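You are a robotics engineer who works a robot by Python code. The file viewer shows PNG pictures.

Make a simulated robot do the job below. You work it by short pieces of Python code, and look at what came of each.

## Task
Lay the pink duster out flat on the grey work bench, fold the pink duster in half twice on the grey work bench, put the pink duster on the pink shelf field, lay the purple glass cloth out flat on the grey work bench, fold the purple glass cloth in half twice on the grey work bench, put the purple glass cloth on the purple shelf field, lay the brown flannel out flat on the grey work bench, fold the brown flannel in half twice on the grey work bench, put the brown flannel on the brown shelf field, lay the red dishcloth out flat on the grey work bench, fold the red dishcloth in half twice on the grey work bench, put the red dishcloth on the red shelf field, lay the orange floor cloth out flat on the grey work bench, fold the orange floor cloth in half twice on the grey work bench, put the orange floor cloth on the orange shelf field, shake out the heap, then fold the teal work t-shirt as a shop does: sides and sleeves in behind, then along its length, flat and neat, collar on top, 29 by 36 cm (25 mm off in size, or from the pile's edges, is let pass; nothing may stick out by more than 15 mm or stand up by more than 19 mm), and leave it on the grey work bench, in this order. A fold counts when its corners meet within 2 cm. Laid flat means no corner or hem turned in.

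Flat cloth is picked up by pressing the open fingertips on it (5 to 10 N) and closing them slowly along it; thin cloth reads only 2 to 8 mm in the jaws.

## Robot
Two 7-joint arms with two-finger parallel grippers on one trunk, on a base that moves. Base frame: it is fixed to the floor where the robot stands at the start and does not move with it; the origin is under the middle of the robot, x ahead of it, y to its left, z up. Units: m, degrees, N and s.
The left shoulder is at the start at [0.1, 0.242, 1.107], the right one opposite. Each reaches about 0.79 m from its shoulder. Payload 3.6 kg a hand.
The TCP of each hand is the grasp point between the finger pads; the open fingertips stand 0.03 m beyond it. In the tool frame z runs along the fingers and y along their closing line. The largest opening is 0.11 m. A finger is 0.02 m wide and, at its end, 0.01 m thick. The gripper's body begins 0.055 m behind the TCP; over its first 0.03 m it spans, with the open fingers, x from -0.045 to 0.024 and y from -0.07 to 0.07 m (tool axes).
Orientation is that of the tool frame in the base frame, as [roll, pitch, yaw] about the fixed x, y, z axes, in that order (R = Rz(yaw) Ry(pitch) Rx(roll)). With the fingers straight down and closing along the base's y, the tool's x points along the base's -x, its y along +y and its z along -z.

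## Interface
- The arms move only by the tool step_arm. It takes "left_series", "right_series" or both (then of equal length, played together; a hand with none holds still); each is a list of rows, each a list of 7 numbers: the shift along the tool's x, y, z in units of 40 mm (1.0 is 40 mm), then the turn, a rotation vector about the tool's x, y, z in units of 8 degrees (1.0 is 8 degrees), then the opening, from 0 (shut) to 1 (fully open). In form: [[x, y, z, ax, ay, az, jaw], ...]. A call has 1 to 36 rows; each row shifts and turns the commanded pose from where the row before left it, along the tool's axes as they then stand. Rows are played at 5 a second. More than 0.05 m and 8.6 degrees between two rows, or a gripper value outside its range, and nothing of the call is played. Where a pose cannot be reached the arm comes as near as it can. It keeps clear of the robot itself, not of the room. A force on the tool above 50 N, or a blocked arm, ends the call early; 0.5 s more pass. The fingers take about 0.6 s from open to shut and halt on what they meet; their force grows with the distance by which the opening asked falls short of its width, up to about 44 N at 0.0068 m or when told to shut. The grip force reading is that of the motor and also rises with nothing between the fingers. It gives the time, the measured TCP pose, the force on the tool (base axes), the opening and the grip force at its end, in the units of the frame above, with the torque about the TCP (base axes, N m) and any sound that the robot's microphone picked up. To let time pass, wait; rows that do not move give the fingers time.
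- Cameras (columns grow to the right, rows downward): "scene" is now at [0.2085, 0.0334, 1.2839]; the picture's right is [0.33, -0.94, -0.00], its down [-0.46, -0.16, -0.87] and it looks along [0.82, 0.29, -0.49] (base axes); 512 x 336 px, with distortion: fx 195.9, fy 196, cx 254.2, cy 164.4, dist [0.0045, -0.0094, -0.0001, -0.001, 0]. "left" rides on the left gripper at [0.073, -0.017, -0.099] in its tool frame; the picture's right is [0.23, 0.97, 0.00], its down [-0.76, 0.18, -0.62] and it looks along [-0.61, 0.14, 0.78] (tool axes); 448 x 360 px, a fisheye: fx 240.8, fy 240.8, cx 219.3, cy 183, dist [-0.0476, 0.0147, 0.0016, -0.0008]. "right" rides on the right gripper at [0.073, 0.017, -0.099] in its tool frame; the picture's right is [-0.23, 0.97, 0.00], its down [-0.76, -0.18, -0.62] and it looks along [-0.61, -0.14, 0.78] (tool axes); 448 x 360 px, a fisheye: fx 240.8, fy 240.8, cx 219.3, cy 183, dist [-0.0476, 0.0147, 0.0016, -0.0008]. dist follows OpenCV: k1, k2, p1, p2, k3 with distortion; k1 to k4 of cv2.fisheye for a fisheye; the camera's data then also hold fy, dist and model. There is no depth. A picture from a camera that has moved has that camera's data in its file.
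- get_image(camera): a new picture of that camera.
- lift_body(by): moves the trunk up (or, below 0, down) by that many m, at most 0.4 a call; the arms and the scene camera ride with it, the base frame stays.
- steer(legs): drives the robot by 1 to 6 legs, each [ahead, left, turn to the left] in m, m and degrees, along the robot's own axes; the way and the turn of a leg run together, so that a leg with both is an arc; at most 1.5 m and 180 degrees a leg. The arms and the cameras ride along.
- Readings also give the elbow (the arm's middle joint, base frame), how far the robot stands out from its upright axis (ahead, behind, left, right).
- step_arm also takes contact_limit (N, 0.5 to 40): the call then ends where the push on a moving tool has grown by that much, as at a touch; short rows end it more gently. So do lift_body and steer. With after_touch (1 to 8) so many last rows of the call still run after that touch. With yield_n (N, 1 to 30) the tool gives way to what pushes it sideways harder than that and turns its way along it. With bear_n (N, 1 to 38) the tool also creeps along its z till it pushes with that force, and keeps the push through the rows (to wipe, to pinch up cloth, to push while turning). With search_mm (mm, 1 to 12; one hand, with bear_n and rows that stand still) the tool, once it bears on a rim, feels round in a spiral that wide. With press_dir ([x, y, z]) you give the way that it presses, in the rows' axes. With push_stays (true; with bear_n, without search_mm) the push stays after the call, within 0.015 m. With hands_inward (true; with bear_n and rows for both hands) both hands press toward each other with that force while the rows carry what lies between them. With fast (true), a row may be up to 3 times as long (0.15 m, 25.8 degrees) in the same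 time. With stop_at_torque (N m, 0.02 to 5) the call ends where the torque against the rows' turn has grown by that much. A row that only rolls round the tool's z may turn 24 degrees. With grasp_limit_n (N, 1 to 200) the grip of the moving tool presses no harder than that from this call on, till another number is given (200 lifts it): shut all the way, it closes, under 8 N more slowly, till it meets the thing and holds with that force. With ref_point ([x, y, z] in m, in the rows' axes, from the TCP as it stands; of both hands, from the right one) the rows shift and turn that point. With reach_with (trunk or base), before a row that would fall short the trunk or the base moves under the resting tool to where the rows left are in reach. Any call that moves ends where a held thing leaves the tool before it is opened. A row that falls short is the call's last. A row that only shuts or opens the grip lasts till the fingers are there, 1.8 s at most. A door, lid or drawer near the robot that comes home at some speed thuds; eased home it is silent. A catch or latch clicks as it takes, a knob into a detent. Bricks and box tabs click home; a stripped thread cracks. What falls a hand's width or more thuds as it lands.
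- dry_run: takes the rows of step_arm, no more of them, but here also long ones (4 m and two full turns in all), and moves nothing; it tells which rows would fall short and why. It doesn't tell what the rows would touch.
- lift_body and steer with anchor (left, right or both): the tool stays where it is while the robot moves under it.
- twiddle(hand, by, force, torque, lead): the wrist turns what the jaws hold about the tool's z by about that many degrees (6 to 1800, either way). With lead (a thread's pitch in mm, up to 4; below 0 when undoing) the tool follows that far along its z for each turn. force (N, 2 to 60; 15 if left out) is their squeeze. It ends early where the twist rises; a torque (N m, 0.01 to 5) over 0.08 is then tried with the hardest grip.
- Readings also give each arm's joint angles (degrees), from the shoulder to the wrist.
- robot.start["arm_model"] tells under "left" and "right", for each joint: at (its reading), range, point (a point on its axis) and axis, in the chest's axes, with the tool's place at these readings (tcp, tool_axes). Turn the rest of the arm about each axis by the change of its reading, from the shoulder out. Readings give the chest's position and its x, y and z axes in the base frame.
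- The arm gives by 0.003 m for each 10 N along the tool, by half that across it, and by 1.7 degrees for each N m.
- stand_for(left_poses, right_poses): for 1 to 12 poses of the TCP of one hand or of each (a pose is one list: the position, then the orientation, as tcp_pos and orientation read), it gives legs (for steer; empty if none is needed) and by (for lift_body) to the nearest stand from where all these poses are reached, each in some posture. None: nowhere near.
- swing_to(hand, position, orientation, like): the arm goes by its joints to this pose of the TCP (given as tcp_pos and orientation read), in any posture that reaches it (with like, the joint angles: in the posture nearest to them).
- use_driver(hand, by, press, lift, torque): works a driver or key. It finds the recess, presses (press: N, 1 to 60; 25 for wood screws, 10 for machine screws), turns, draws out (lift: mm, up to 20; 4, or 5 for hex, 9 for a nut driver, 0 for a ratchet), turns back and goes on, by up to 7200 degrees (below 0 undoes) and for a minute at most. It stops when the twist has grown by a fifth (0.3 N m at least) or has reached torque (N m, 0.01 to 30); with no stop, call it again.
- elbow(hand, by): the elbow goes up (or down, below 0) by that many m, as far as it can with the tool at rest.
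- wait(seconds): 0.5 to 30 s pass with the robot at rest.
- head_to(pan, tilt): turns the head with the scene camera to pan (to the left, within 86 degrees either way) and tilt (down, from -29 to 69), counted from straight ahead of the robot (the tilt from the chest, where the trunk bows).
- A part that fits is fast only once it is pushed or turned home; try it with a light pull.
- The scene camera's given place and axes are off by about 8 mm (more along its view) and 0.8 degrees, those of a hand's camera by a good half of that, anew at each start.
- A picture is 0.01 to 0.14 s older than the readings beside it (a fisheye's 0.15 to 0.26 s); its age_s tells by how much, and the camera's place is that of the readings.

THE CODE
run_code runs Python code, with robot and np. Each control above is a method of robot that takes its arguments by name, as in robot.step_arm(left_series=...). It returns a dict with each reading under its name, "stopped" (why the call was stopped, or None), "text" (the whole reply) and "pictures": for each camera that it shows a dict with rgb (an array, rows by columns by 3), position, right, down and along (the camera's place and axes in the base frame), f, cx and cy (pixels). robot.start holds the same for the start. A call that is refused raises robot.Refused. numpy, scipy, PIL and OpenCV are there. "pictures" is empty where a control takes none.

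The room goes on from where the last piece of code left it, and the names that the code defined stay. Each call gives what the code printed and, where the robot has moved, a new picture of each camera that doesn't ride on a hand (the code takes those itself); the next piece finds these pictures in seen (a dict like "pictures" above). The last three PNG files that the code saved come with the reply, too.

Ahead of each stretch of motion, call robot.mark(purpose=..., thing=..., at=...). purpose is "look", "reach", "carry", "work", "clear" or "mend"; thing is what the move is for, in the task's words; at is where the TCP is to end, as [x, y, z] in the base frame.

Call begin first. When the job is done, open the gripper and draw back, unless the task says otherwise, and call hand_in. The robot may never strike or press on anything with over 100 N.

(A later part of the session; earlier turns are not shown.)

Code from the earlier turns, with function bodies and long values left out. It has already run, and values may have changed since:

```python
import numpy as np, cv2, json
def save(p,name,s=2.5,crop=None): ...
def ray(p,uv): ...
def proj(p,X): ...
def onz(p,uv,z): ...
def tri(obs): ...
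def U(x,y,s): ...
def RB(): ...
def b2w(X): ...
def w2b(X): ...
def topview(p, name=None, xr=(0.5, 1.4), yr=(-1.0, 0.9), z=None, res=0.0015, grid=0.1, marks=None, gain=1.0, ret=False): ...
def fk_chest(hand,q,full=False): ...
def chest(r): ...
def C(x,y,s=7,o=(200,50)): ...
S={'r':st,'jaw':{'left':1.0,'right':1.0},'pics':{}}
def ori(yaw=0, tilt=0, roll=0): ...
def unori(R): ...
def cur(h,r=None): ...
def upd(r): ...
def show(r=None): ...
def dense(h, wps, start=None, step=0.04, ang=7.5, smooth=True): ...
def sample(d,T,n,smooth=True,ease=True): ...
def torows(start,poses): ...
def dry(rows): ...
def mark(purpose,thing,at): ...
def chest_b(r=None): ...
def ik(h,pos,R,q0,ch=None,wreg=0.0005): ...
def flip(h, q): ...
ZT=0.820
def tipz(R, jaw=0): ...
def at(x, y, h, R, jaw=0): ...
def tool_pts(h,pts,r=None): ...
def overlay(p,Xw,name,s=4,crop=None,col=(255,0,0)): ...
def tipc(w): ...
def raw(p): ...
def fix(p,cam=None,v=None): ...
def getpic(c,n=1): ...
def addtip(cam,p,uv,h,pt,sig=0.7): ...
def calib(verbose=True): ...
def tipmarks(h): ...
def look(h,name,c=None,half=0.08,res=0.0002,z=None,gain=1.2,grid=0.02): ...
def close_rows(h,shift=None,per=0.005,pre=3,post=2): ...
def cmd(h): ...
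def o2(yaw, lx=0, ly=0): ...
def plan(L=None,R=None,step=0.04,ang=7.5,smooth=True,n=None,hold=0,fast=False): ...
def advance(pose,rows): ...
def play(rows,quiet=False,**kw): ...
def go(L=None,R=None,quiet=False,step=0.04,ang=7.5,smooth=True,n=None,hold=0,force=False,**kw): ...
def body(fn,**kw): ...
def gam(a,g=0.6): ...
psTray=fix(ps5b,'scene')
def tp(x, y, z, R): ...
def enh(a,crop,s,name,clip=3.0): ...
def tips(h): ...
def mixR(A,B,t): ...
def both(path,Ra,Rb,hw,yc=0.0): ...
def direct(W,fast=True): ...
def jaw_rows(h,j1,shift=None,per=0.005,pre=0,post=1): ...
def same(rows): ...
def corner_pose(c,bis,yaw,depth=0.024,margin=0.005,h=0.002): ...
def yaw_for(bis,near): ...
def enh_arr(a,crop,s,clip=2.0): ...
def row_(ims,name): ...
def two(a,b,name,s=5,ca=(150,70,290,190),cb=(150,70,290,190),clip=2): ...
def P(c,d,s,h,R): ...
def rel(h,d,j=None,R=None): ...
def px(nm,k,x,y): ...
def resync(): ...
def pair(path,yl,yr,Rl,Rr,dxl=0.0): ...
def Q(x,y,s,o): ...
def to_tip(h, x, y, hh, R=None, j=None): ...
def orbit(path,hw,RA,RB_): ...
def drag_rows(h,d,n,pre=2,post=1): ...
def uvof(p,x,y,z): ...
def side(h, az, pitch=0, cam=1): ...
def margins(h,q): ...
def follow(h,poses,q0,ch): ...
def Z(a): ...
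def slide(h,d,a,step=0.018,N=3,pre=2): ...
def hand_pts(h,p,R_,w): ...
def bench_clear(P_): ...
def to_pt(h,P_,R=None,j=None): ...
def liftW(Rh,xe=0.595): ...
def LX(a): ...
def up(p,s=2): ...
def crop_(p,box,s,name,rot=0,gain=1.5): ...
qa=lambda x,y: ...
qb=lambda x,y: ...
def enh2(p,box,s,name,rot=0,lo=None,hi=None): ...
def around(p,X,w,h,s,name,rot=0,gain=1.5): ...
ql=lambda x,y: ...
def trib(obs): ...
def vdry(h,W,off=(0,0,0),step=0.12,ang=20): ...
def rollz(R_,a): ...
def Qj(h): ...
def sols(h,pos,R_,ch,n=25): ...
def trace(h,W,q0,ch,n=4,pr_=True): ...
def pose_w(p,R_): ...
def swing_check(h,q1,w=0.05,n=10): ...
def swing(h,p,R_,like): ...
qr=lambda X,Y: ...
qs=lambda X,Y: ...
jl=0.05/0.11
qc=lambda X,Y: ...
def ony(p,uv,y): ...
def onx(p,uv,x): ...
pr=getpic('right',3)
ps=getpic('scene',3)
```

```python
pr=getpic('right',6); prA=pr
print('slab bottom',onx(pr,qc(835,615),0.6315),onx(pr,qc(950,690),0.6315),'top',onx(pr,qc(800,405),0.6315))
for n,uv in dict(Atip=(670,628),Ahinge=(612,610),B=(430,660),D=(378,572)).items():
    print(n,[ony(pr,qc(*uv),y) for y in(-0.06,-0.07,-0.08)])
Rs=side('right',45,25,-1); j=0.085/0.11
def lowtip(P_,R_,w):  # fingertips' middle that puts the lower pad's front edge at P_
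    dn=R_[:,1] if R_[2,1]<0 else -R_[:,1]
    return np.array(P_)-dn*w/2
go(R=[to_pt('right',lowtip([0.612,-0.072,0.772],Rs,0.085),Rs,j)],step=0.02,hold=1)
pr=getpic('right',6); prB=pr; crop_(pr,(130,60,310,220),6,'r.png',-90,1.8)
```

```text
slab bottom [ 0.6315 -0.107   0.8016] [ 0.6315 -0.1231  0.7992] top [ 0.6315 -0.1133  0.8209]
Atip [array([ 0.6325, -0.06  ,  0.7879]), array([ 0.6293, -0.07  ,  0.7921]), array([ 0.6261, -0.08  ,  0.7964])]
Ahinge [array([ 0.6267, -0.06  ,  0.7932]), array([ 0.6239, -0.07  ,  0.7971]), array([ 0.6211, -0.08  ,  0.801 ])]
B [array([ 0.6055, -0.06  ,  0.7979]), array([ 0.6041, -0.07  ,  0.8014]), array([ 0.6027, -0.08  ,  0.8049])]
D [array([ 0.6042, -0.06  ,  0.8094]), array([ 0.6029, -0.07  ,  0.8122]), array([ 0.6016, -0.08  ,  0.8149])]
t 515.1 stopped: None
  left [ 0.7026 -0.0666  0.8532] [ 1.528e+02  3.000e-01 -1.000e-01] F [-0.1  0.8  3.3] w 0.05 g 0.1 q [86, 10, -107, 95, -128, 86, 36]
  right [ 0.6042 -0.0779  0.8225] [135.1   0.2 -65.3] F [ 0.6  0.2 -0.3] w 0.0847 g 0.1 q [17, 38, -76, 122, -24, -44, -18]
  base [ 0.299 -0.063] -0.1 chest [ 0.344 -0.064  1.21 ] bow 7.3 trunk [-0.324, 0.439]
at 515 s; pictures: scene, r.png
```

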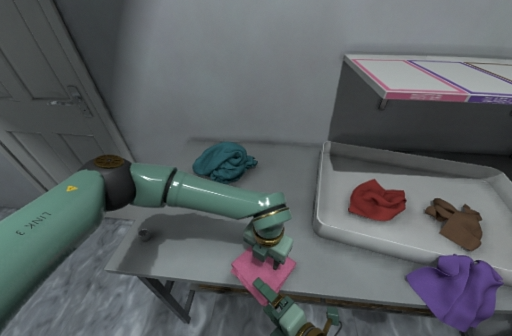

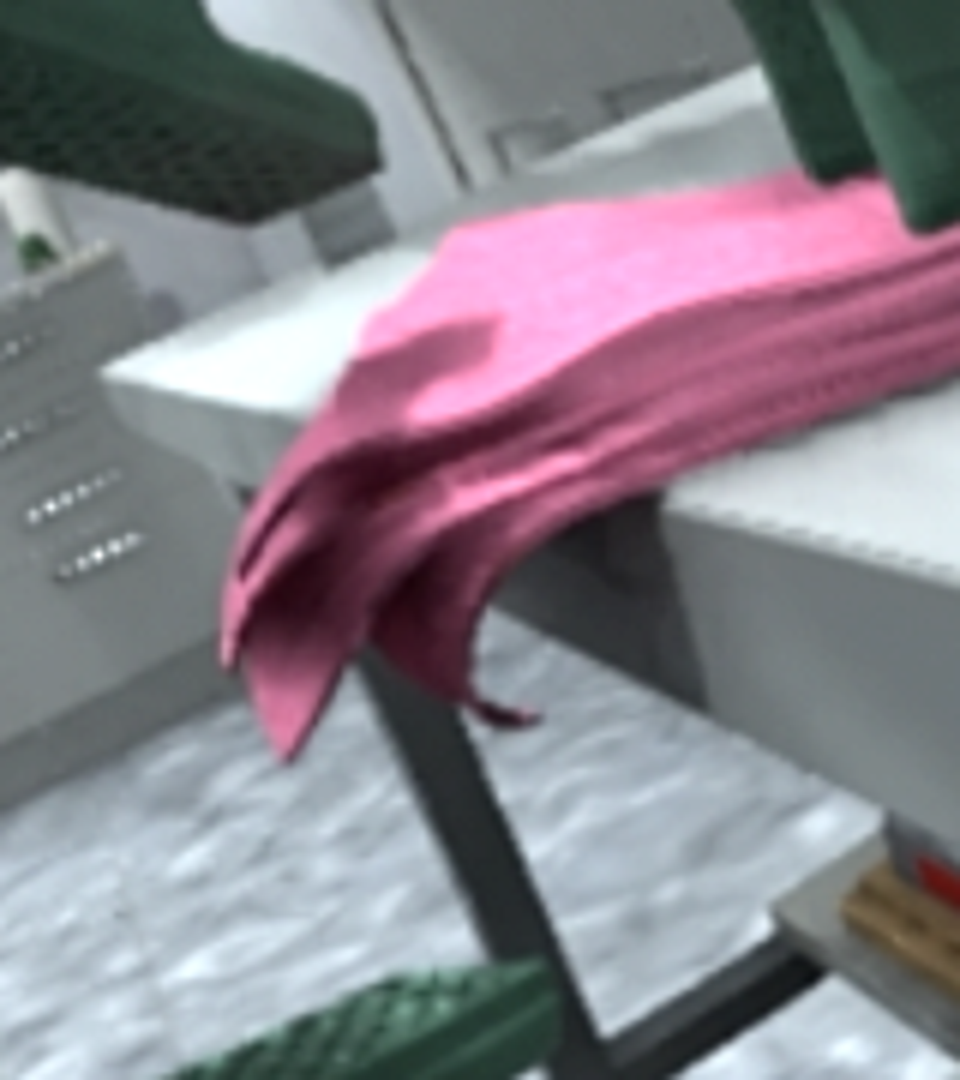

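```python
T,e=trib([(prA,qc(670,628)),(prB,qc(540,718))]); print(T,e)
T=np.array([0.627,-0.075,0.794])
w=0.07; j=w/0.11; zf=Rs[:,2]
L0=T+0.032*zf; print(L0)
mark('mend','pink duster',tp(0.619,-0.054,0.824,Rs))
ims=[]
def snap(): 
    global pr
    pr=getpic('right',2); ims.append(crop_(pr,(190,70,300,190),4,None,-90,1.9))
go(R=[to_pt('right',lowtip(L0+[0,0,-0.009],Rs,w),Rs,j),to_pt('right',lowtip(L0+[0,0,-0.001],Rs,w),Rs,j)],step=0.012,hold=1); snap()
go(R=[to_pt('right',lowtip(L0+[-0.008,0,0.003],Rs,w),Rs,j)],step=0.005,hold=1); snap()
go(R=[to_pt('right',lowtip(L0+[-0.018,0,0.009],Rs,w),Rs,j)],step=0.005,hold=1); snap()
row_(ims,'r.png')
```

```text
[ 0.6362 -0.048   0.783 ] [0.2 0.2]
[ 0.6475074  -0.0544926   0.78047622]
t 516.2 stopped: None
  left [ 0.7025 -0.0666  0.8533] [ 1.527e+02  3.000e-01 -1.000e-01] F [-0.7 -0.4  3.3] w 0.05 g 0.1 q [86, 10, -107, 95, -128, 86, 36]
  right [ 0.637  -0.0627  0.8249] [135.1   0.2 -65.3] F [0.1 1.1 0.2] w 0.0696 g 0.1 q [22, 35, -76, 118, -18, -43, -20]
  base [ 0.299 -0.063] -0.1 chest [ 0.344 -0.064  1.21 ] bow 7.3 trunk [-0.324, 0.439]
t 516.9 stopped: None
  left [ 0.7025 -0.0666  0.8533] [ 1.527e+02  3.000e-01 -1.000e-01] F [0.  0.5 2.8] w 0.05 g 0.0 q [86, 10, -107, 95, -128, 86, 36]
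  right [ 0.6338 -0.0634  0.8275] [135.1   0.2 -65.3] F [-0.4 -0.   0.1] w 0.0696 g 0.1 q [21, 35, -76, 119, -18, -44, -20]
  base [ 0.299 -0.063] -0.1 chest [ 0.344 -0.064  1.21 ] bow 7.3 trunk [-0.324, 0.439]
t 518.0 stopped: None
  left [ 0.7025 -0.0666  0.8532] [ 1.528e+02  3.000e-01 -1.000e-01] F [-0.6  0.2  4.6] w 0.05 g 0.1 q [86, 10, -107, 95, -128, 86, 36]
  right [ 0.6212 -0.0639  0.8332] [135.1   0.2 -65.3] F [ 0.5 -0.2 -0.6] w 0.0696 g 0.1 q [20, 36, -76, 121, -18, -46, -20]
  base [ 0.299 -0.063] -0.1 chest [ 0.344 -0.064  1.21 ] bow 7.3 trunk [-0.324, 0.439]
at 518 s; pictures: scene, r.png
```

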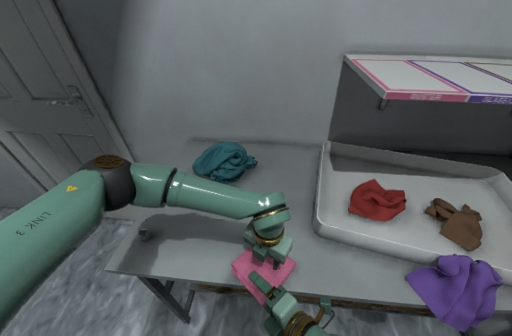

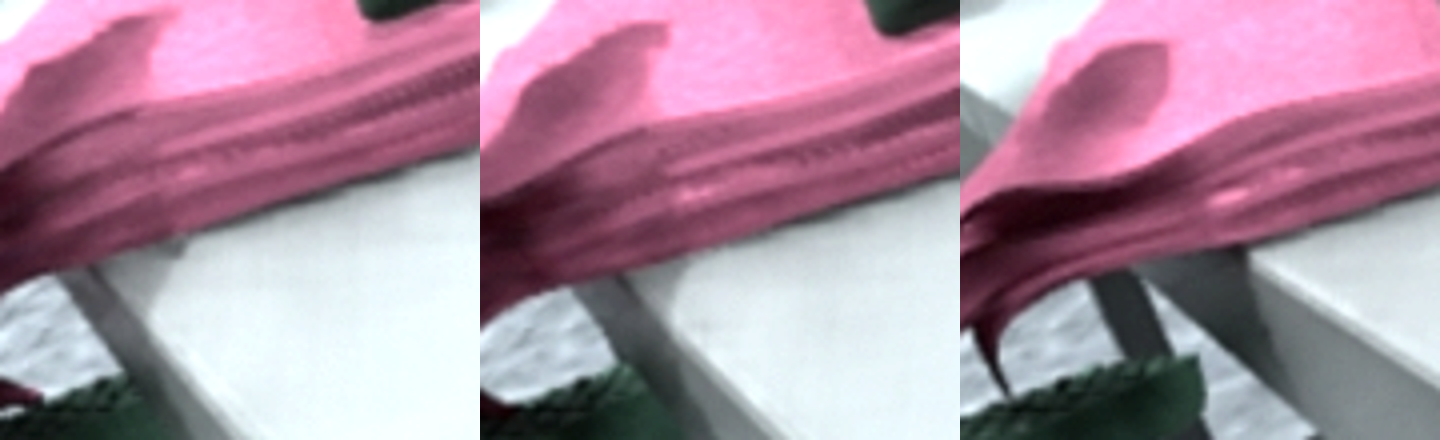

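```python
pr=getpic('right',4); crop_(pr,(190,110,310,240),8,'r.png',-90,2.0)
def lowpos(): 
    p,R_=cur('right'); dn=R_[:,1] if R_[2,1]<0 else -R_[:,1]; return tips('right')+dn*S['r']['right_grip_width']/2
print(lowpos())
```

```text
[ 0.630046   -0.05483504  0.78904817]
at 518 s; pictures: r.png
```

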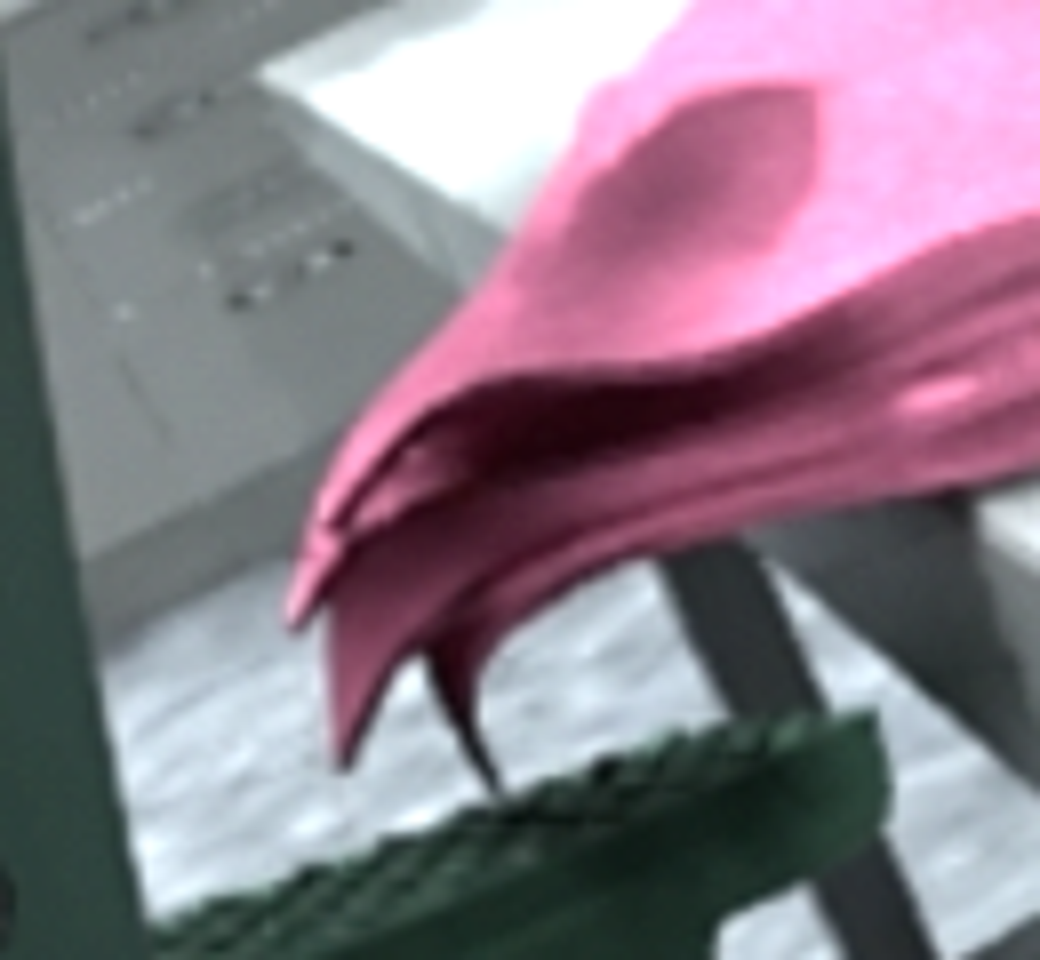

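```python
ims=[]
def snap(): 
    global pr
    pr=getpic('right',2); ims.append(crop_(pr,(190,110,310,240),5,None,-90,2.0))
go(R=[to_pt('right',lowtip([0.623,-0.055,0.795],Rs,w),Rs,j),to_pt('right',lowtip([0.617,-0.054,0.803],Rs,w),Rs,j)],step=0.005,hold=1,quiet=True); snap()
row_(ims,'r.png'); print(lowpos())
```

```text
[ 0.61589322 -0.052368    0.80244851]
at 519 s; pictures: scene, r.png
```

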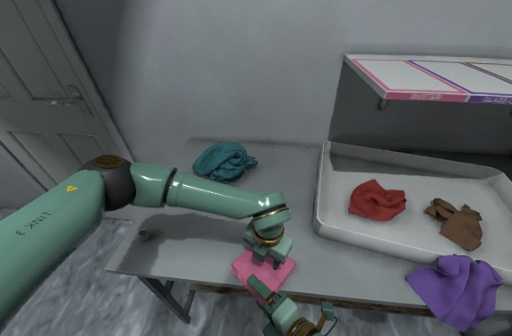

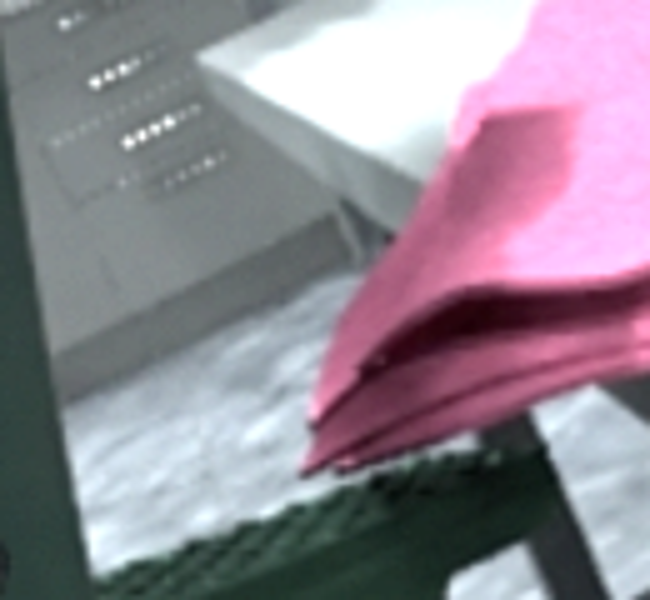

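```python
mark('reach','pink duster',tp(0.617,-0.051,0.824,Rs))
go(R=[to_pt('right',lowtip([0.6165,-0.052,0.815],Rs,0.035),Rs,0.035/0.11),to_pt('right',lowtip([0.6165,-0.052,0.822],Rs,0.0),Rs,0.0)],step=0.004,hold=3)
pr=getpic('right',4); crop_(pr,(160,90,280,230),7,'r.png',-90,2.0)
ps=getpic('scene',3); topview(ps,'t.png',xr=(0.55,0.8),yr=(-0.2,0.05),res=0.0003,grid=0.05,z=ZT+0.004); print(tips('right'))
```

```text
t 520.8 stopped: None
  left [ 0.7023 -0.0666  0.8533] [ 1.528e+02  3.000e-01 -1.000e-01] F [-0.5  0.2  3.8] w 0.05 g 0.1 q [86, 10, -107, 95, -128, 86, 36]
  right [ 0.5992 -0.0699  0.8387] [135.3  -0.  -66. ] F [0.5 1.  6. ] w 0.0042 g 41.2 q [17, 38, -77, 124, -23, -47, -18]
  base [ 0.299 -0.063] -0.1 chest [ 0.344 -0.064  1.21 ] bow 7.3 trunk [-0.324, 0.439]
[ 0.61845008 -0.05042503  0.8264979 ]
at 521 s; pictures: scene, r.png, t.png
```

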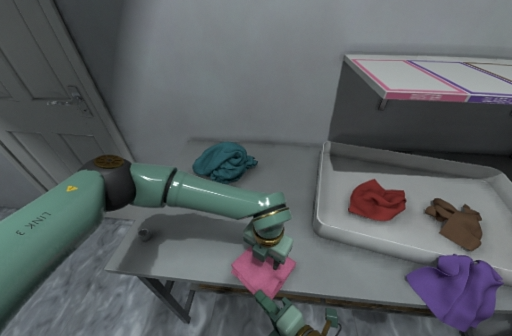

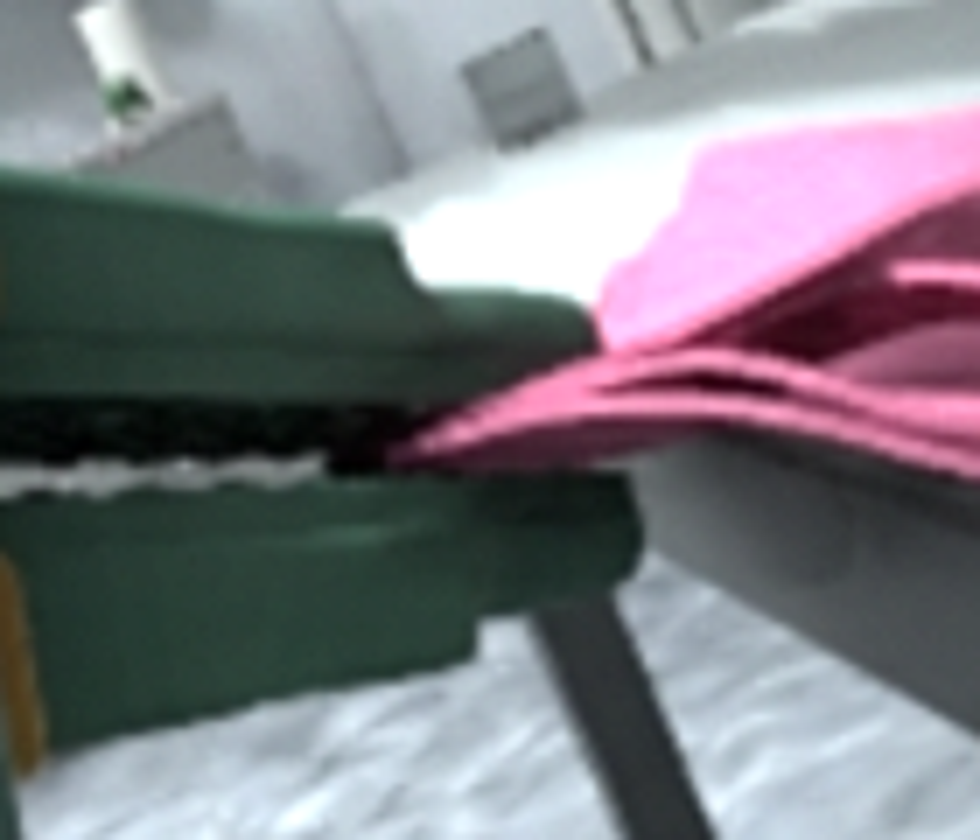

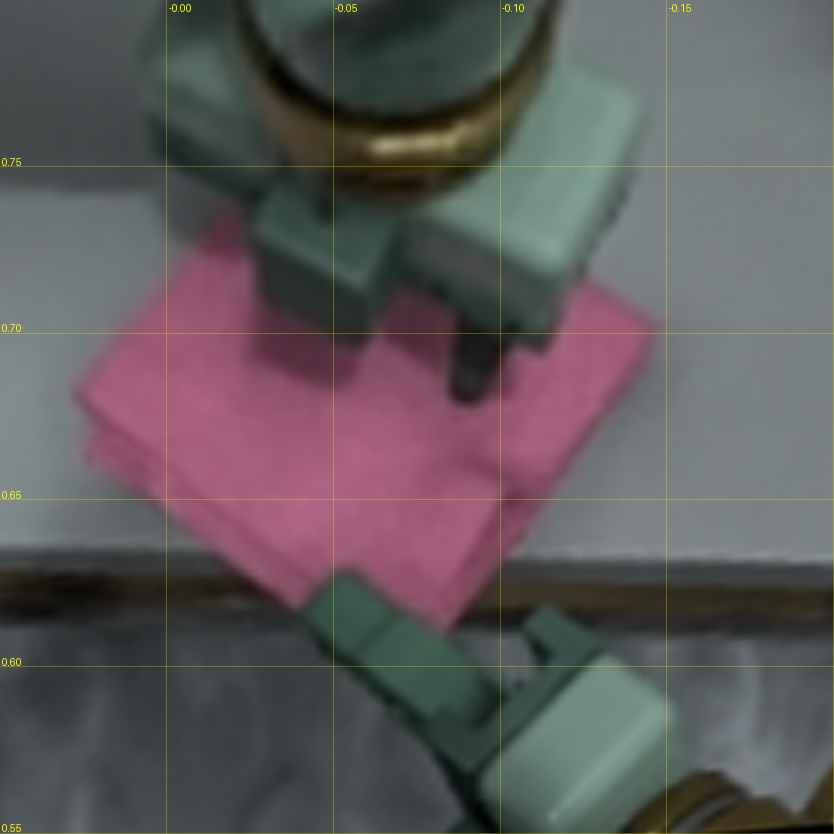

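```python
RL=ori(200,10)
mark('clear','pink duster',[0.68,0.2,0.96])
go(L=[rel('left',[0.003,0,0.03]),(np.array([0.72,0.03,0.94]),ori(175,5),0.3),(np.array([0.68,0.20,0.96]),RL,0.3)],quiet=True)
mark('carry','pink duster',[0.93,-0.32,1.25])
Rh=side('right',30,35,-1)
go(R=[(tp(0.635,-0.05,0.87,Rs),Rs,0),(tp(0.68,-0.07,0.96,Rh),Rh,0),(tp(0.71,-0.12,1.03,Rh),Rh,0)],step=0.035,quiet=True)
r=body('lift_body',by=0.22); body('head_to',pan=-25,tilt=35); show()
ps=getpic('scene',4); up(ps,3).save('s.png')
topview(ps,'t.png',xr=(0.8,1.35),yr=(-1.2,-0.2),res=0.0008,grid=0.05,z=1.215)
```

```text
DRY: right hand would fall short: row 6, 7, 8 (row 6: joint 4 at its end (1 is at the shoulder); short by 0.032 m and 0.0 degrees; the last pose is in reach with the trunk moved by 0.05 m; with reach_with the robot looks for a place from which the rows are in reach)
Traceback (most recent call last):
  File "code208", line 6, in <module>
    go(R=[(tp(0.635,-0.05,0.87,Rs),Rs,0),(tp(0.68,-0.07,0.96,Rh),Rh,0),(tp(0.71,-0.12,1.03,Rh),Rh,0)],step=0.035,quiet=True)
    ~~^^^^^^^^^^^^^^^^^^^^^^^^^^^^^^^^^^^^^^^^^^^^^^^^^^^^^^^^^^^^^^^^^^^^^^^^^^^^^^^^^^^^^^^^^^^^^^^^^^^^^^^^^^^^^^^^^^^^^^
  File "code26", line 46, in go
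    if not force: raise RuntimeError('not in reach')
                  ^^^^^^^^^^^^^^^^^^^^^^^^^^^^^^^^^^
RuntimeError: not in reach
at 523 s; pictures: scene
```

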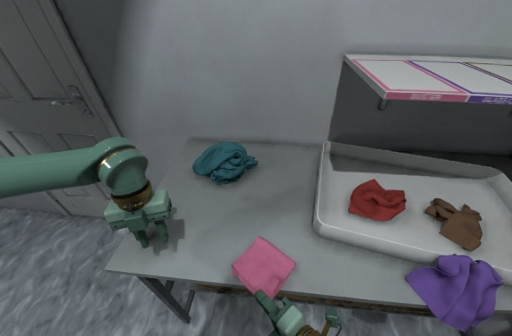

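```python
Rh=side('right',33,33,-1)
go(R=[(tp(0.64,-0.047,0.87,Rs),Rs,0),(tp(0.71,-0.04,0.95,Rh),Rh,0),(tp(0.78,-0.06,1.02,Rh),Rh,0)],step=0.035,quiet=True)
r=body('lift_body',by=0.22); body('head_to',pan=-25,tilt=35); show()
ps=getpic('scene',4); up(ps,3).save('s.png')
topview(ps,'t.png',xr=(0.8,1.35),yr=(-1.2,-0.2),res=0.0008,grid=0.05,z=1.215)
```

```text
t 529.8 stopped: None
  left [0.6799 0.1994 1.1796] [-160.    10.    -0.3] F [ 0.1 -0.3  0.4] w 0.033 g 0.0 q [81, 57, -89, 110, -122, 107, 39]
  right [ 0.7609 -0.0763  1.2594] [123.    0.3 -57.1] F [-0.3 -0.1  0.4] w 0.0041 g 40.6 q [49, 26, -58, 122, 48, -88, -22]
  base [ 0.299 -0.063] -0.1 chest [ 0.304 -0.064  1.428] bow 1.0 trunk [-0.544, 0.22]
at 530 s; pictures: scene, s.png, t.png
```

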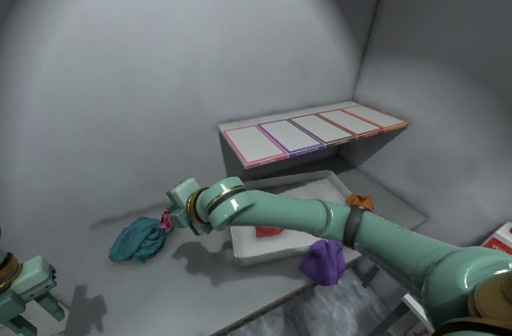

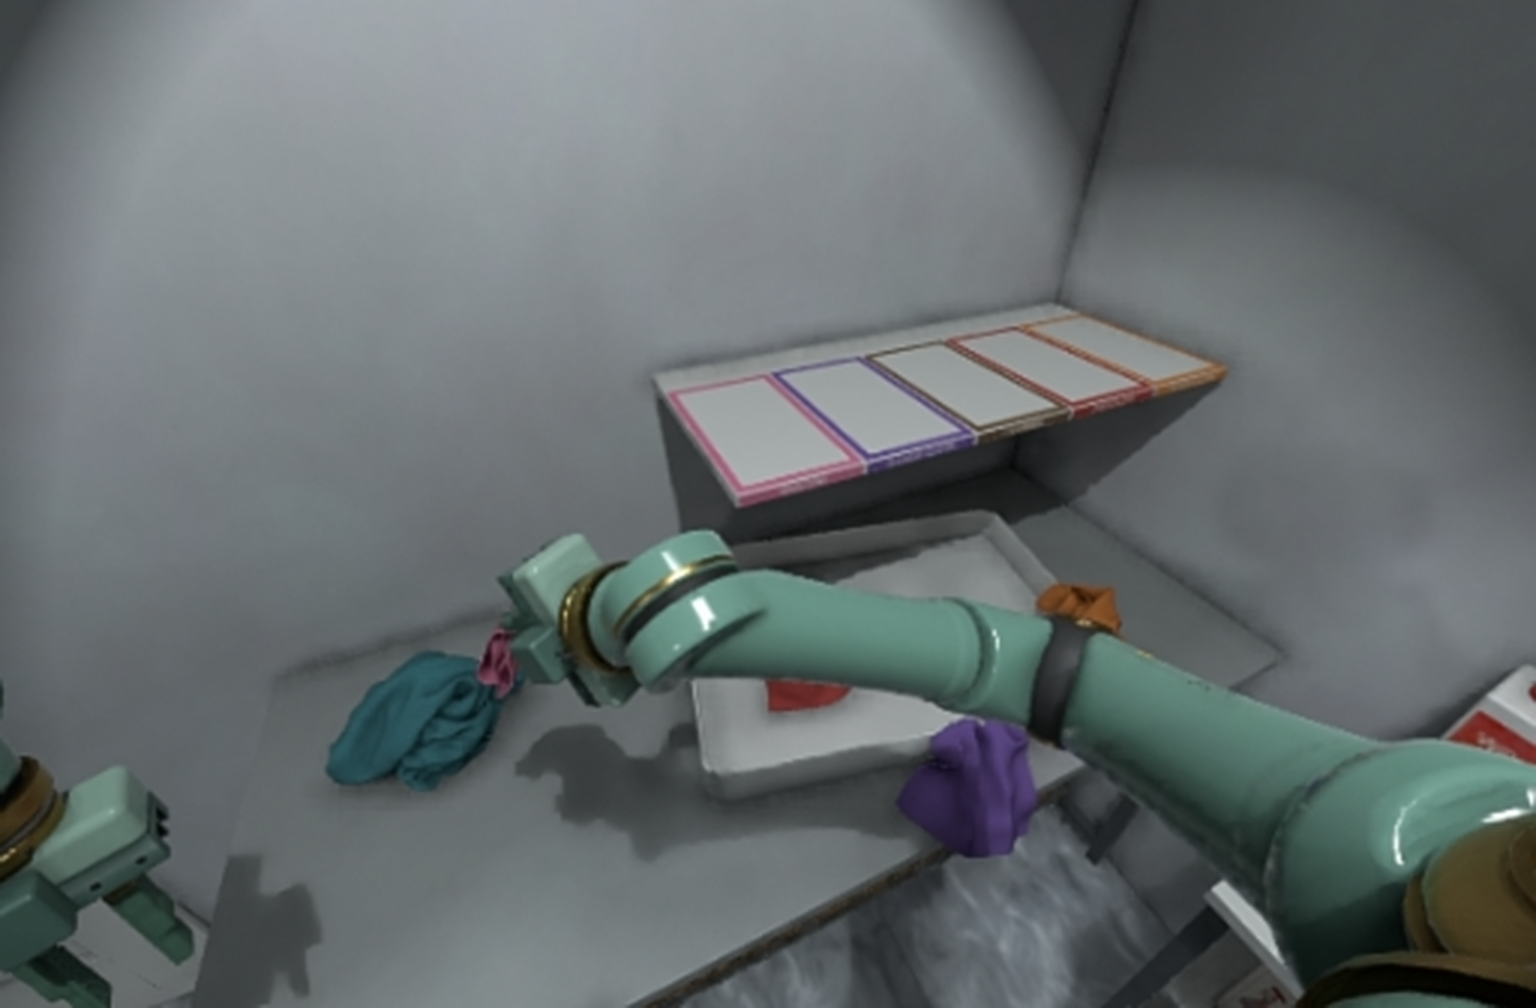

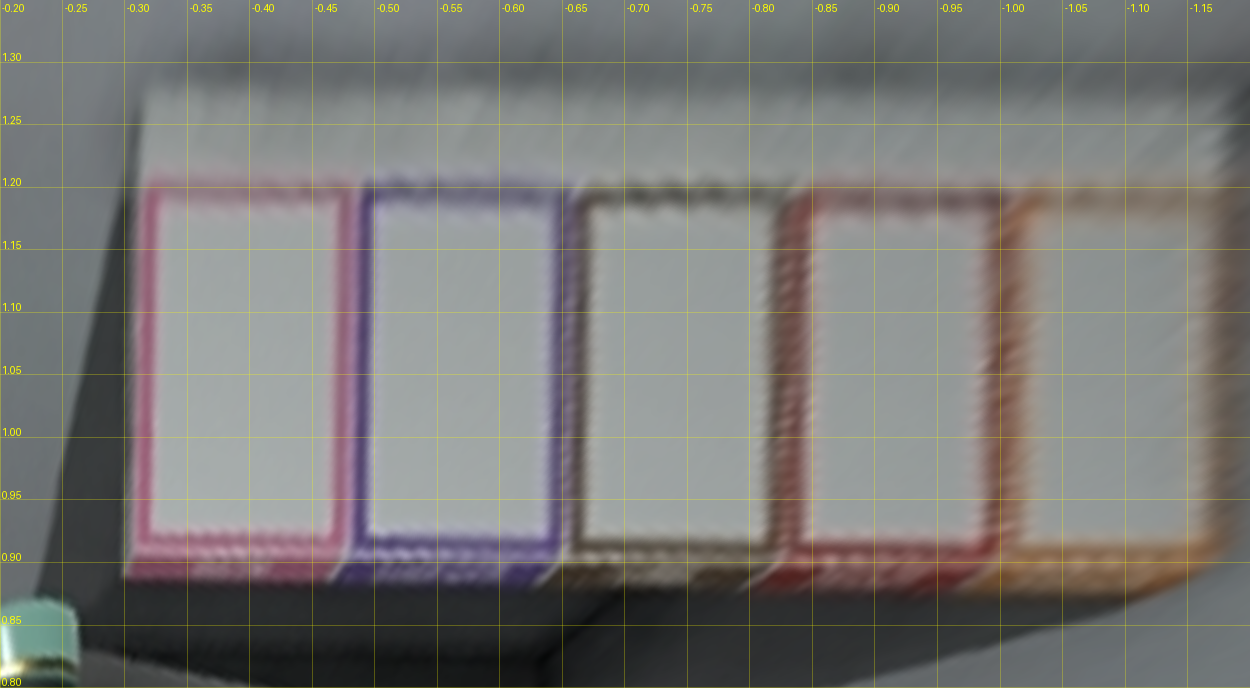

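```python
psShelf=ps
up(psTray,3).save('s.png'); print(w2b(psTray['position']),w2b(ps['position']))
crop_(ps,(210,95,420,175),7,'s2.png',0,1.2)
```

```text
[ 0.50155805 -0.17954922  1.26635414] [ 0.40135605 -0.10495859  1.6006624 ]
at 530 s; pictures: s.png, s2.png
```

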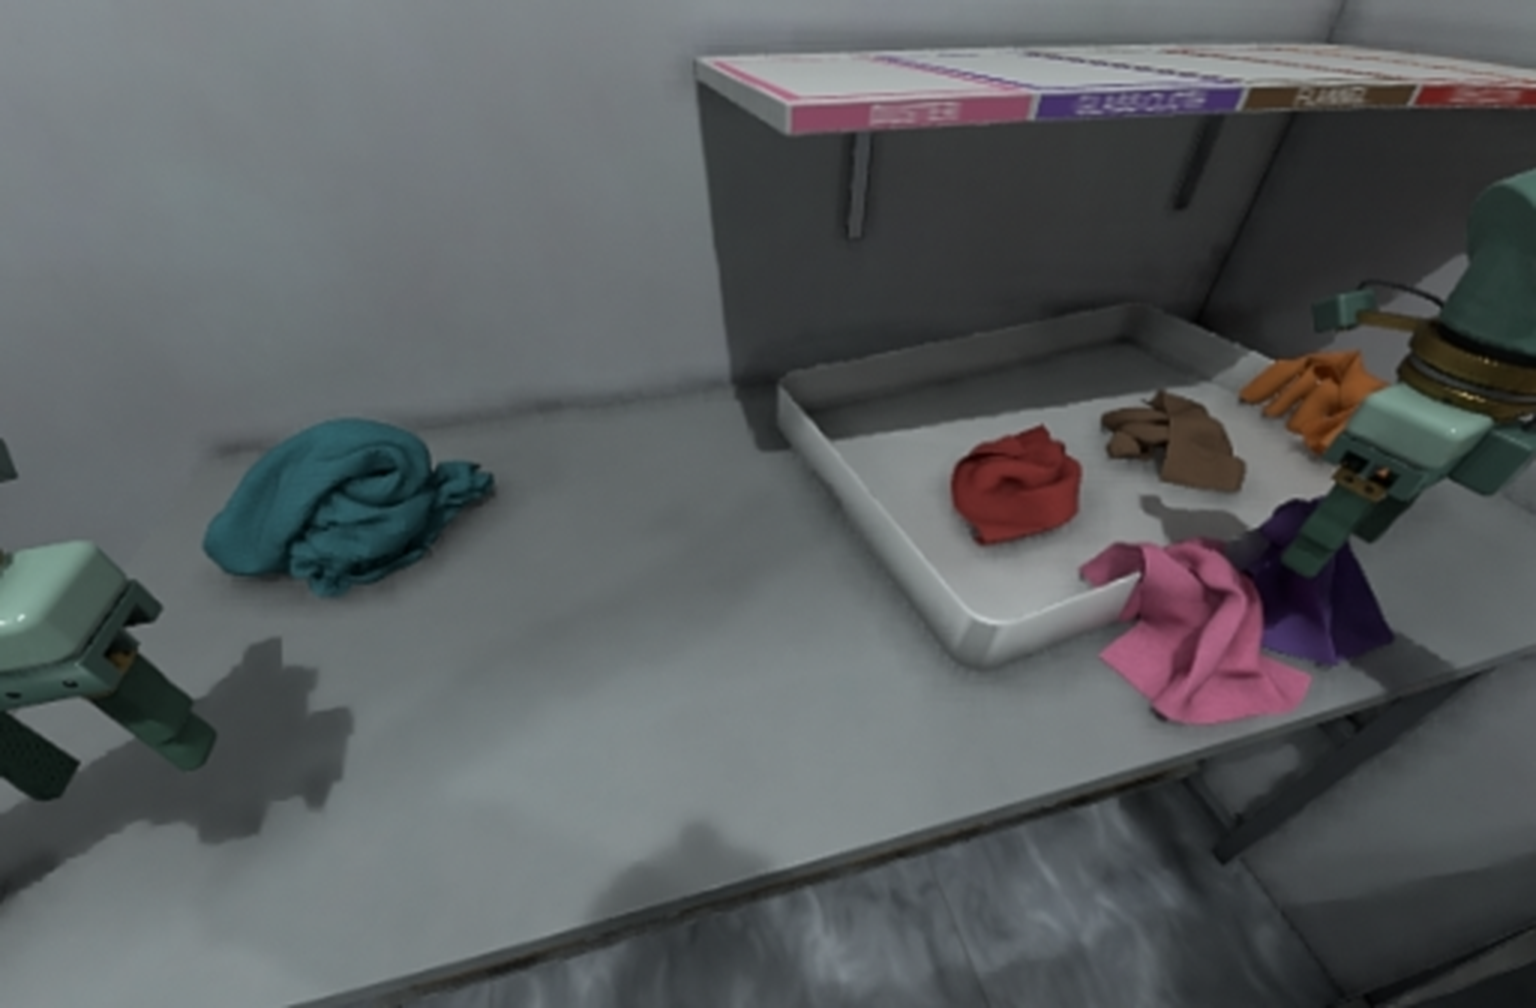

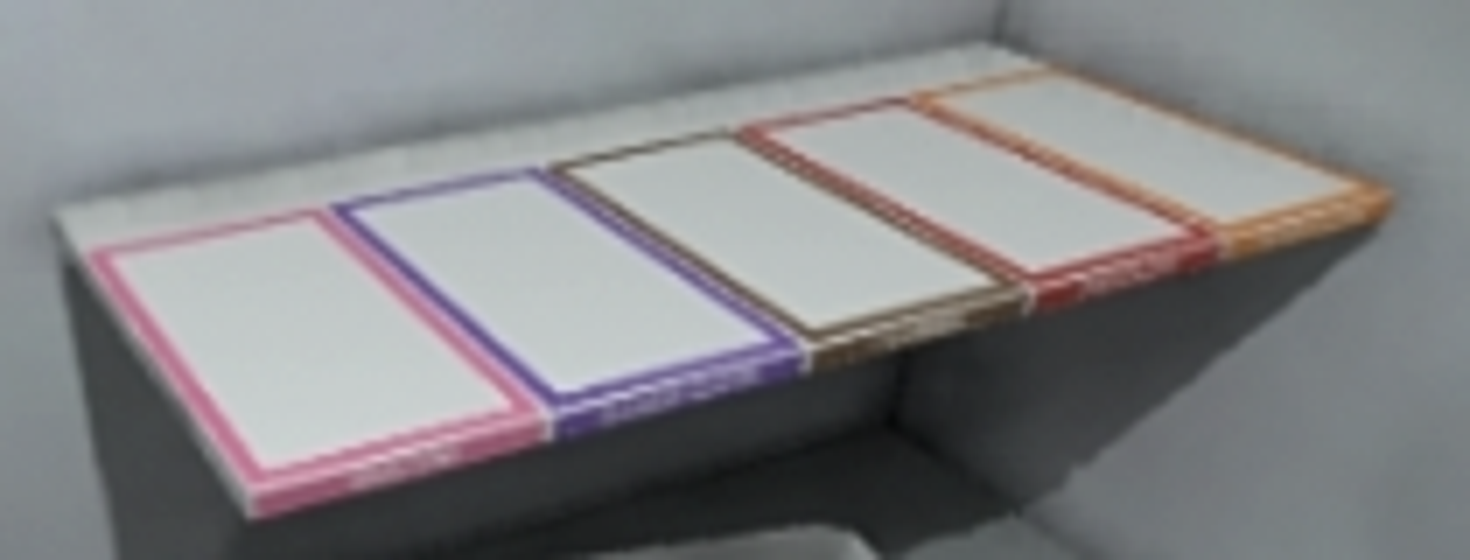

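```python
q2=lambda X,Y:(210+X/7-.5,95+Y/7-.5); q1=lambda X,Y:(X/3-.5,Y/3-.5)
for n,a,b in [('corner top',(783,102),(245,492)),('corner bot',(786,134),(251,520)),('p/p top',(1037,94),(549,414)),('p/p bot',(1032,121),(550,441)),('p/b top',(1244,88),(806,347)),('b/r',(1418,86),(1031,290)),('back',(696,58),(52,210))]:
    print(n,trib([(psTray,q1(*a)),(ps,q2(*b))]))
```

```text
corner top (array([ 0.9064, -0.3016,  1.2184]), array([0.6, 0.3]))
corner bot (array([ 0.905 , -0.3035,  1.2019]), array([0.7, 0.4]))
p/p top (array([ 0.9046, -0.475 ,  1.2174]), array([0.1, 0.1]))
p/p bot (array([ 0.9014, -0.4745,  1.2025]), array([0.4, 0.2]))
p/b top (array([ 0.9026, -0.646 ,  1.2173]), array([0.2, 0.1]))
b/r (array([ 0.8972, -0.8163,  1.2183]), array([0.1, 0. ]))
back (array([ 1.2723, -0.3128,  1.2177]), array([0.1, 0.1]))
at 530 s; pictures: none, as the robot has not moved
```

```python
ZS=1.218
Rf=side('right',-3,40,-1); Rm=side('right',10,35,-1)
E=np.array([0.963,-0.333]); v=np.array([np.cos(np.radians(-35)),np.sin(np.radians(-35))])
Wc=[(tp(0.86,-0.15,1.36,Rm),Rm,0),(tp(0.97,-0.31,1.405,Rf),Rf,0),(tp(*(E+v*0.12),ZS+0.175,Rf),Rf,0)]
Wl=[(tp(*(E+v*s),ZS+h,Rf),Rf,0) for s,h in[(0.12,0.135),(0.095,0.105),(0.062,0.07),(0.03,0.037),(0.0,0.016)]]
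print(vdry('right',Wc+Wl))
tr=trace('right',[cur('right')]+Wc+Wl,Qj('right'),chest_b())
```

```text
every row is in reach
   [ 50  26 -58 122  48 -88 -22] e 0.000 elbow [ 0.55 -0.42  1.25]
   [  66   22  -48  112   67 -116   -3] e 0.000 elbow [ 0.6  -0.4   1.32]
   [  76   27  -40   82   68 -106  -24] e 0.000 elbow [ 0.61 -0.43  1.38]
   [ 87  21 -40  38  61 -77 -59] e 0.000 elbow [ 0.62 -0.4   1.43]
   [ 82  23 -40  43  59 -74 -58] e 0.000 elbow [ 0.62 -0.41  1.4 ]
   [ 74  27 -41  57  59 -78 -50] e 0.000 elbow [ 0.6  -0.43  1.37]
   [ 66  30 -41  70  57 -80 -41] e 0.000 elbow [ 0.59 -0.45  1.33]
   [ 60  32 -42  80  54 -81 -34] e 0.000 elbow [ 0.57 -0.46  1.31]
   [ 55  34 -43  87  51 -84 -28] e 0.000 elbow [ 0.56 -0.46  1.29]
at 530 s; pictures: scene
```

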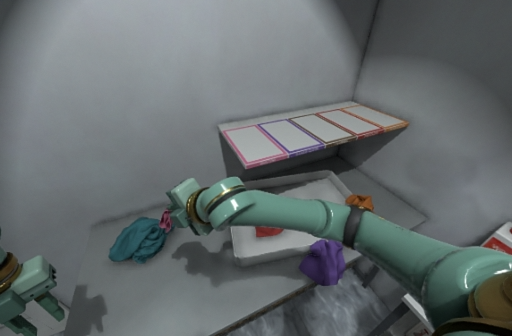

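```python
Wc[0]=(tp(0.87,-0.14,1.39,Rm),Rm,0); Wc[1]=(tp(0.98,-0.31,1.41,Rf),Rf,0)
mark('carry','pink duster',Wl[-1][0])
go(R=Wc,step=0.035,hold=2)
ps=getpic('scene',3); pr=getpic('right',3)
row_([crop_(ps,(190,70,330,200),5,None,0,1.2),crop_(pr,(130,20,420,240),3,None,-90,1.3)],'two.png')
```

```text
t 534.2 stopped: None
  left [0.6801 0.1992 1.1797] [-160.    10.    -0.3] F [-0.3  0.7  0.3] w 0.033 g 0.1 q [81, 57, -89, 110, -122, 107, 39]
  right [ 1.0351 -0.4012  1.4098] [ 87.   -0.1 -50.2] F [ 1.   0.9 -0.4] w 0.0041 g 40.9 q [86, 22, -41, 42, 62, -78, -57]
  base [ 0.299 -0.063] -0.1 chest [ 0.305 -0.064  1.428] bow 1.0 trunk [-0.544, 0.22]
at 535 s; pictures: scene, two.png
```

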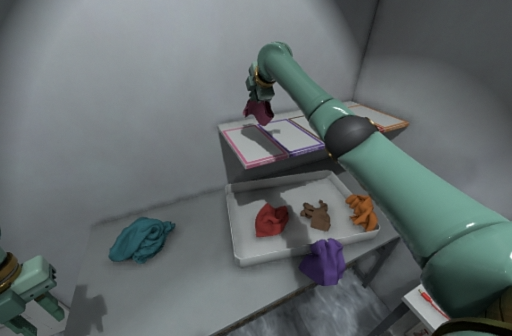

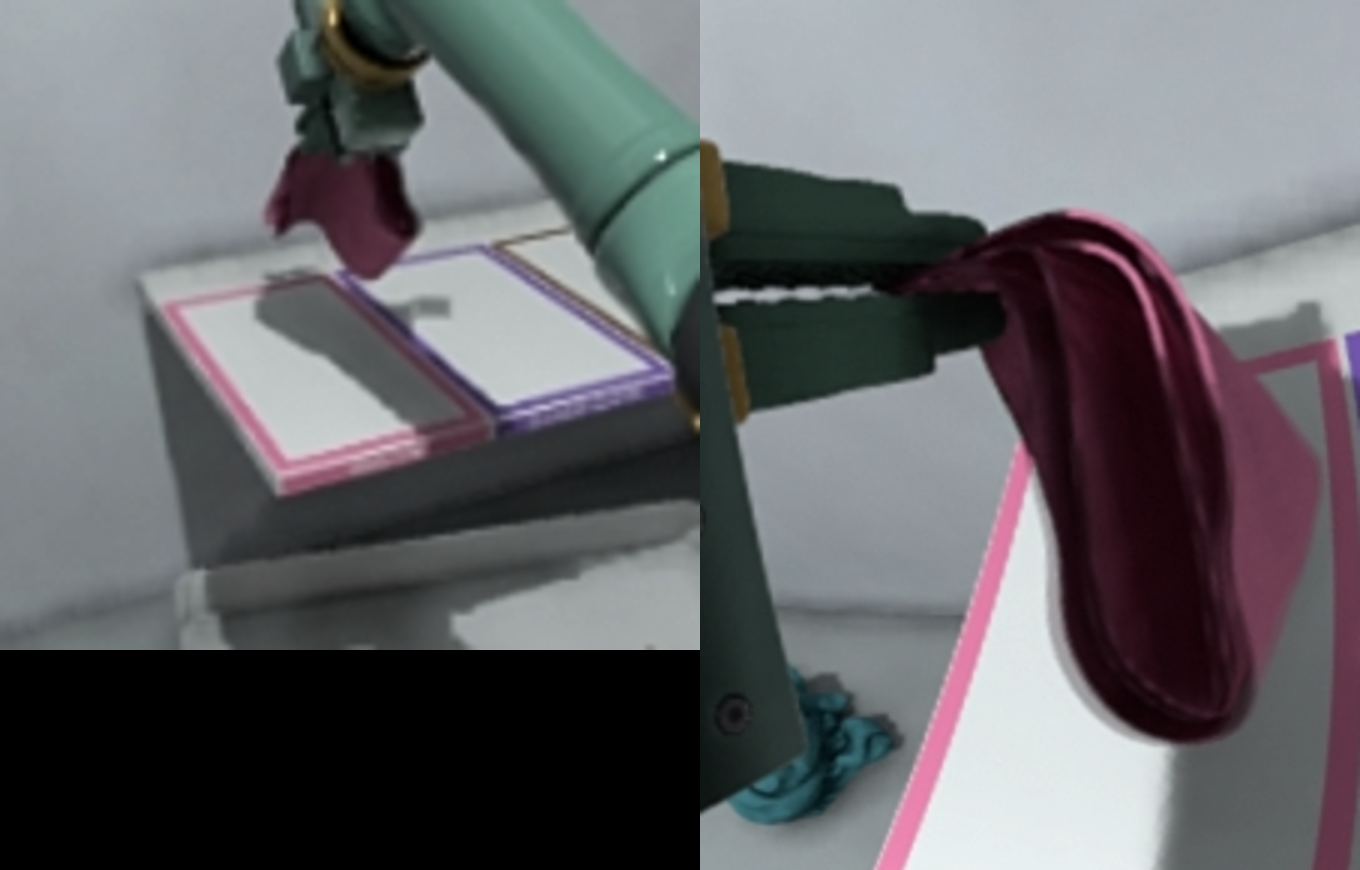

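```python
v=np.array([np.cos(np.radians(-43)),np.sin(np.radians(-43))])
E=np.array([0.965,-0.337])
Wl=[(tp(*(E+v*s),ZS+h,Rf),Rf,0) for s,h in[(0.125,0.14),(0.098,0.107),(0.064,0.07),(0.03,0.038),(0.004,0.019)]]
go(R=Wl,step=0.018,hold=1)
ps=getpic('scene',3); pr=getpic('right',3)
crop_(pr,(130,0,420,240),4,'r.png',-90,1.2)
topview(ps,'t.png',xr=(0.85,1.2),yr=(-0.55,-0.25),res=0.0004,grid=0.05,z=ZS+0.005)
print(tips('right'))
```

```text
t 538.1 stopped: None
  left [0.68   0.1991 1.1797] [-160.    10.    -0.3] F [ 0.2 -0.1 -0.2] w 0.033 g 0.0 q [81, 57, -89, 110, -122, 107, 39]
  right [ 0.9436 -0.3387  1.2564] [ 87.   -0.1 -50.2] F [-0.5 -0.5  0.3] w 0.0041 g 40.5 q [56, 34, -43, 87, 52, -82, -29]
  base [ 0.299 -0.063] -0.1 chest [ 0.305 -0.064  1.428] bow 1.0 trunk [-0.544, 0.22]
[ 0.96658945 -0.33996107  1.23719674]
at 538 s; pictures: scene, r.png, t.png
```

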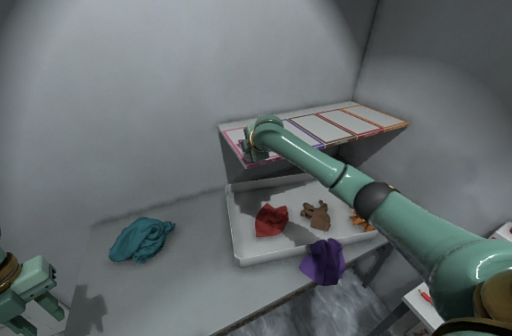

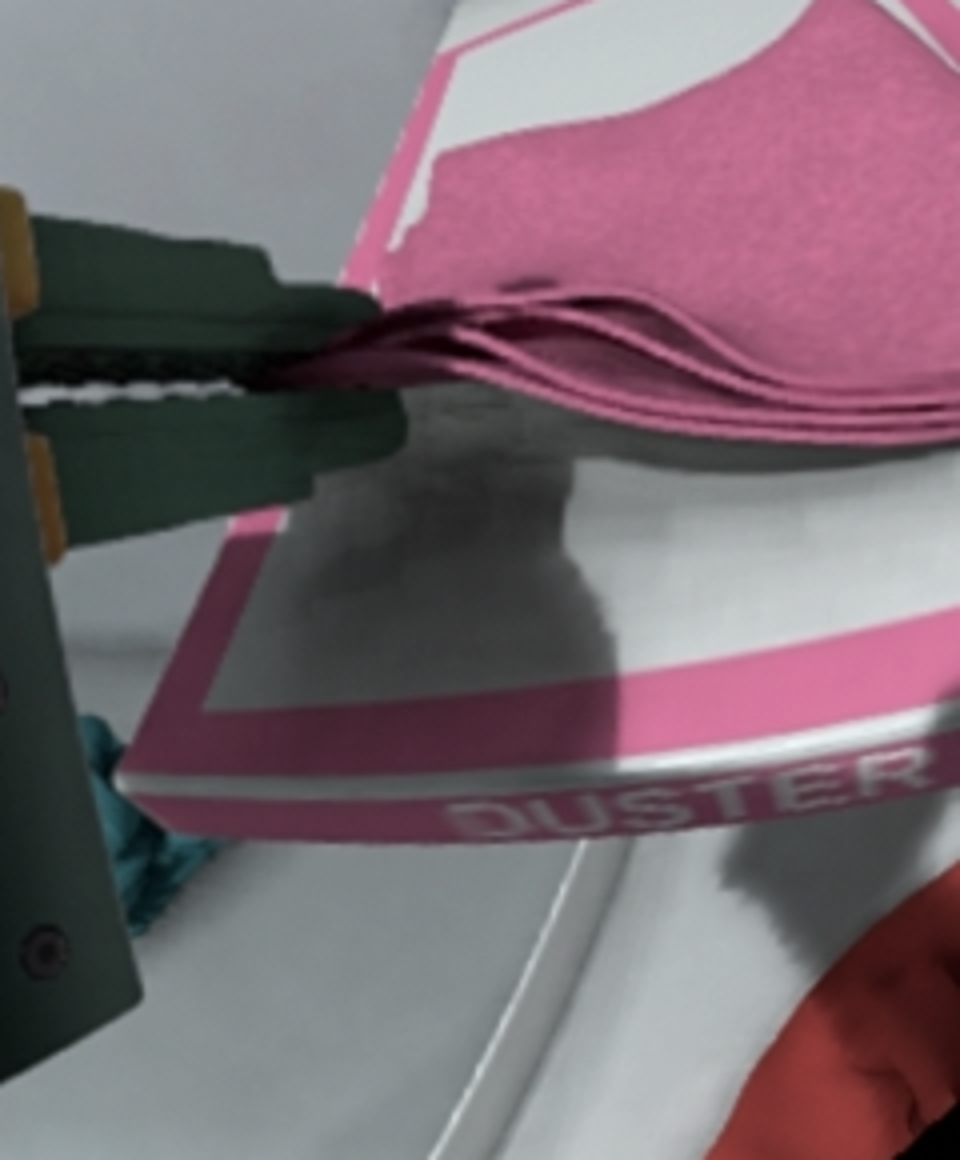

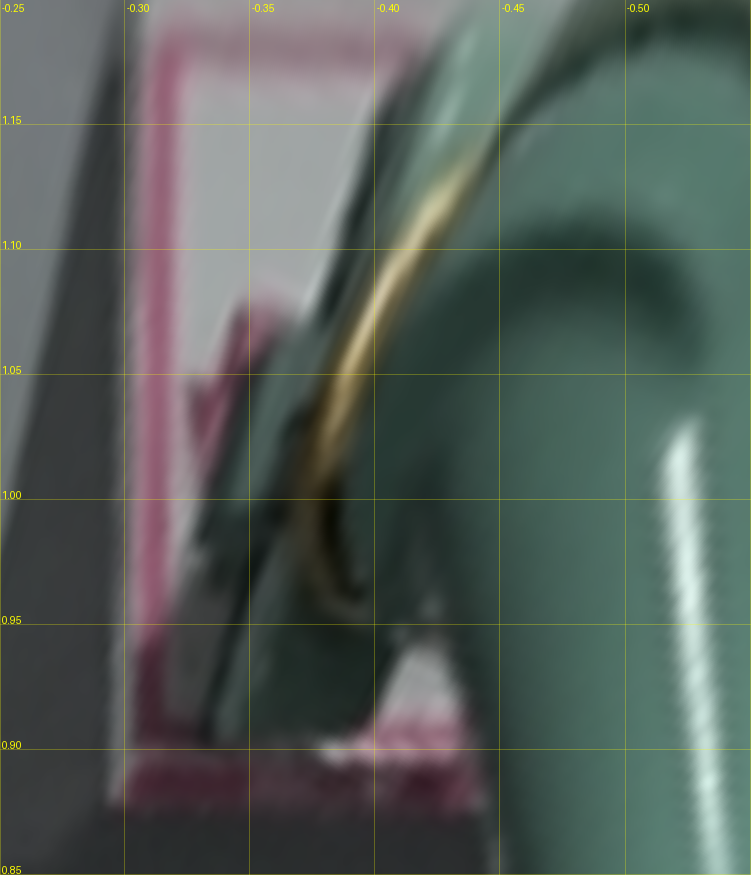

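```python
pr=getpic('right',6)
topview(pr,'t.png',xr=(0.88,1.14),yr=(-0.52,-0.28),res=0.00025,grid=0.02,z=ZS+0.006)
up(pr,3).rotate(-90,expand=True).save('r.png')
```

```text
at 538 s; pictures: t.png, r.png
```

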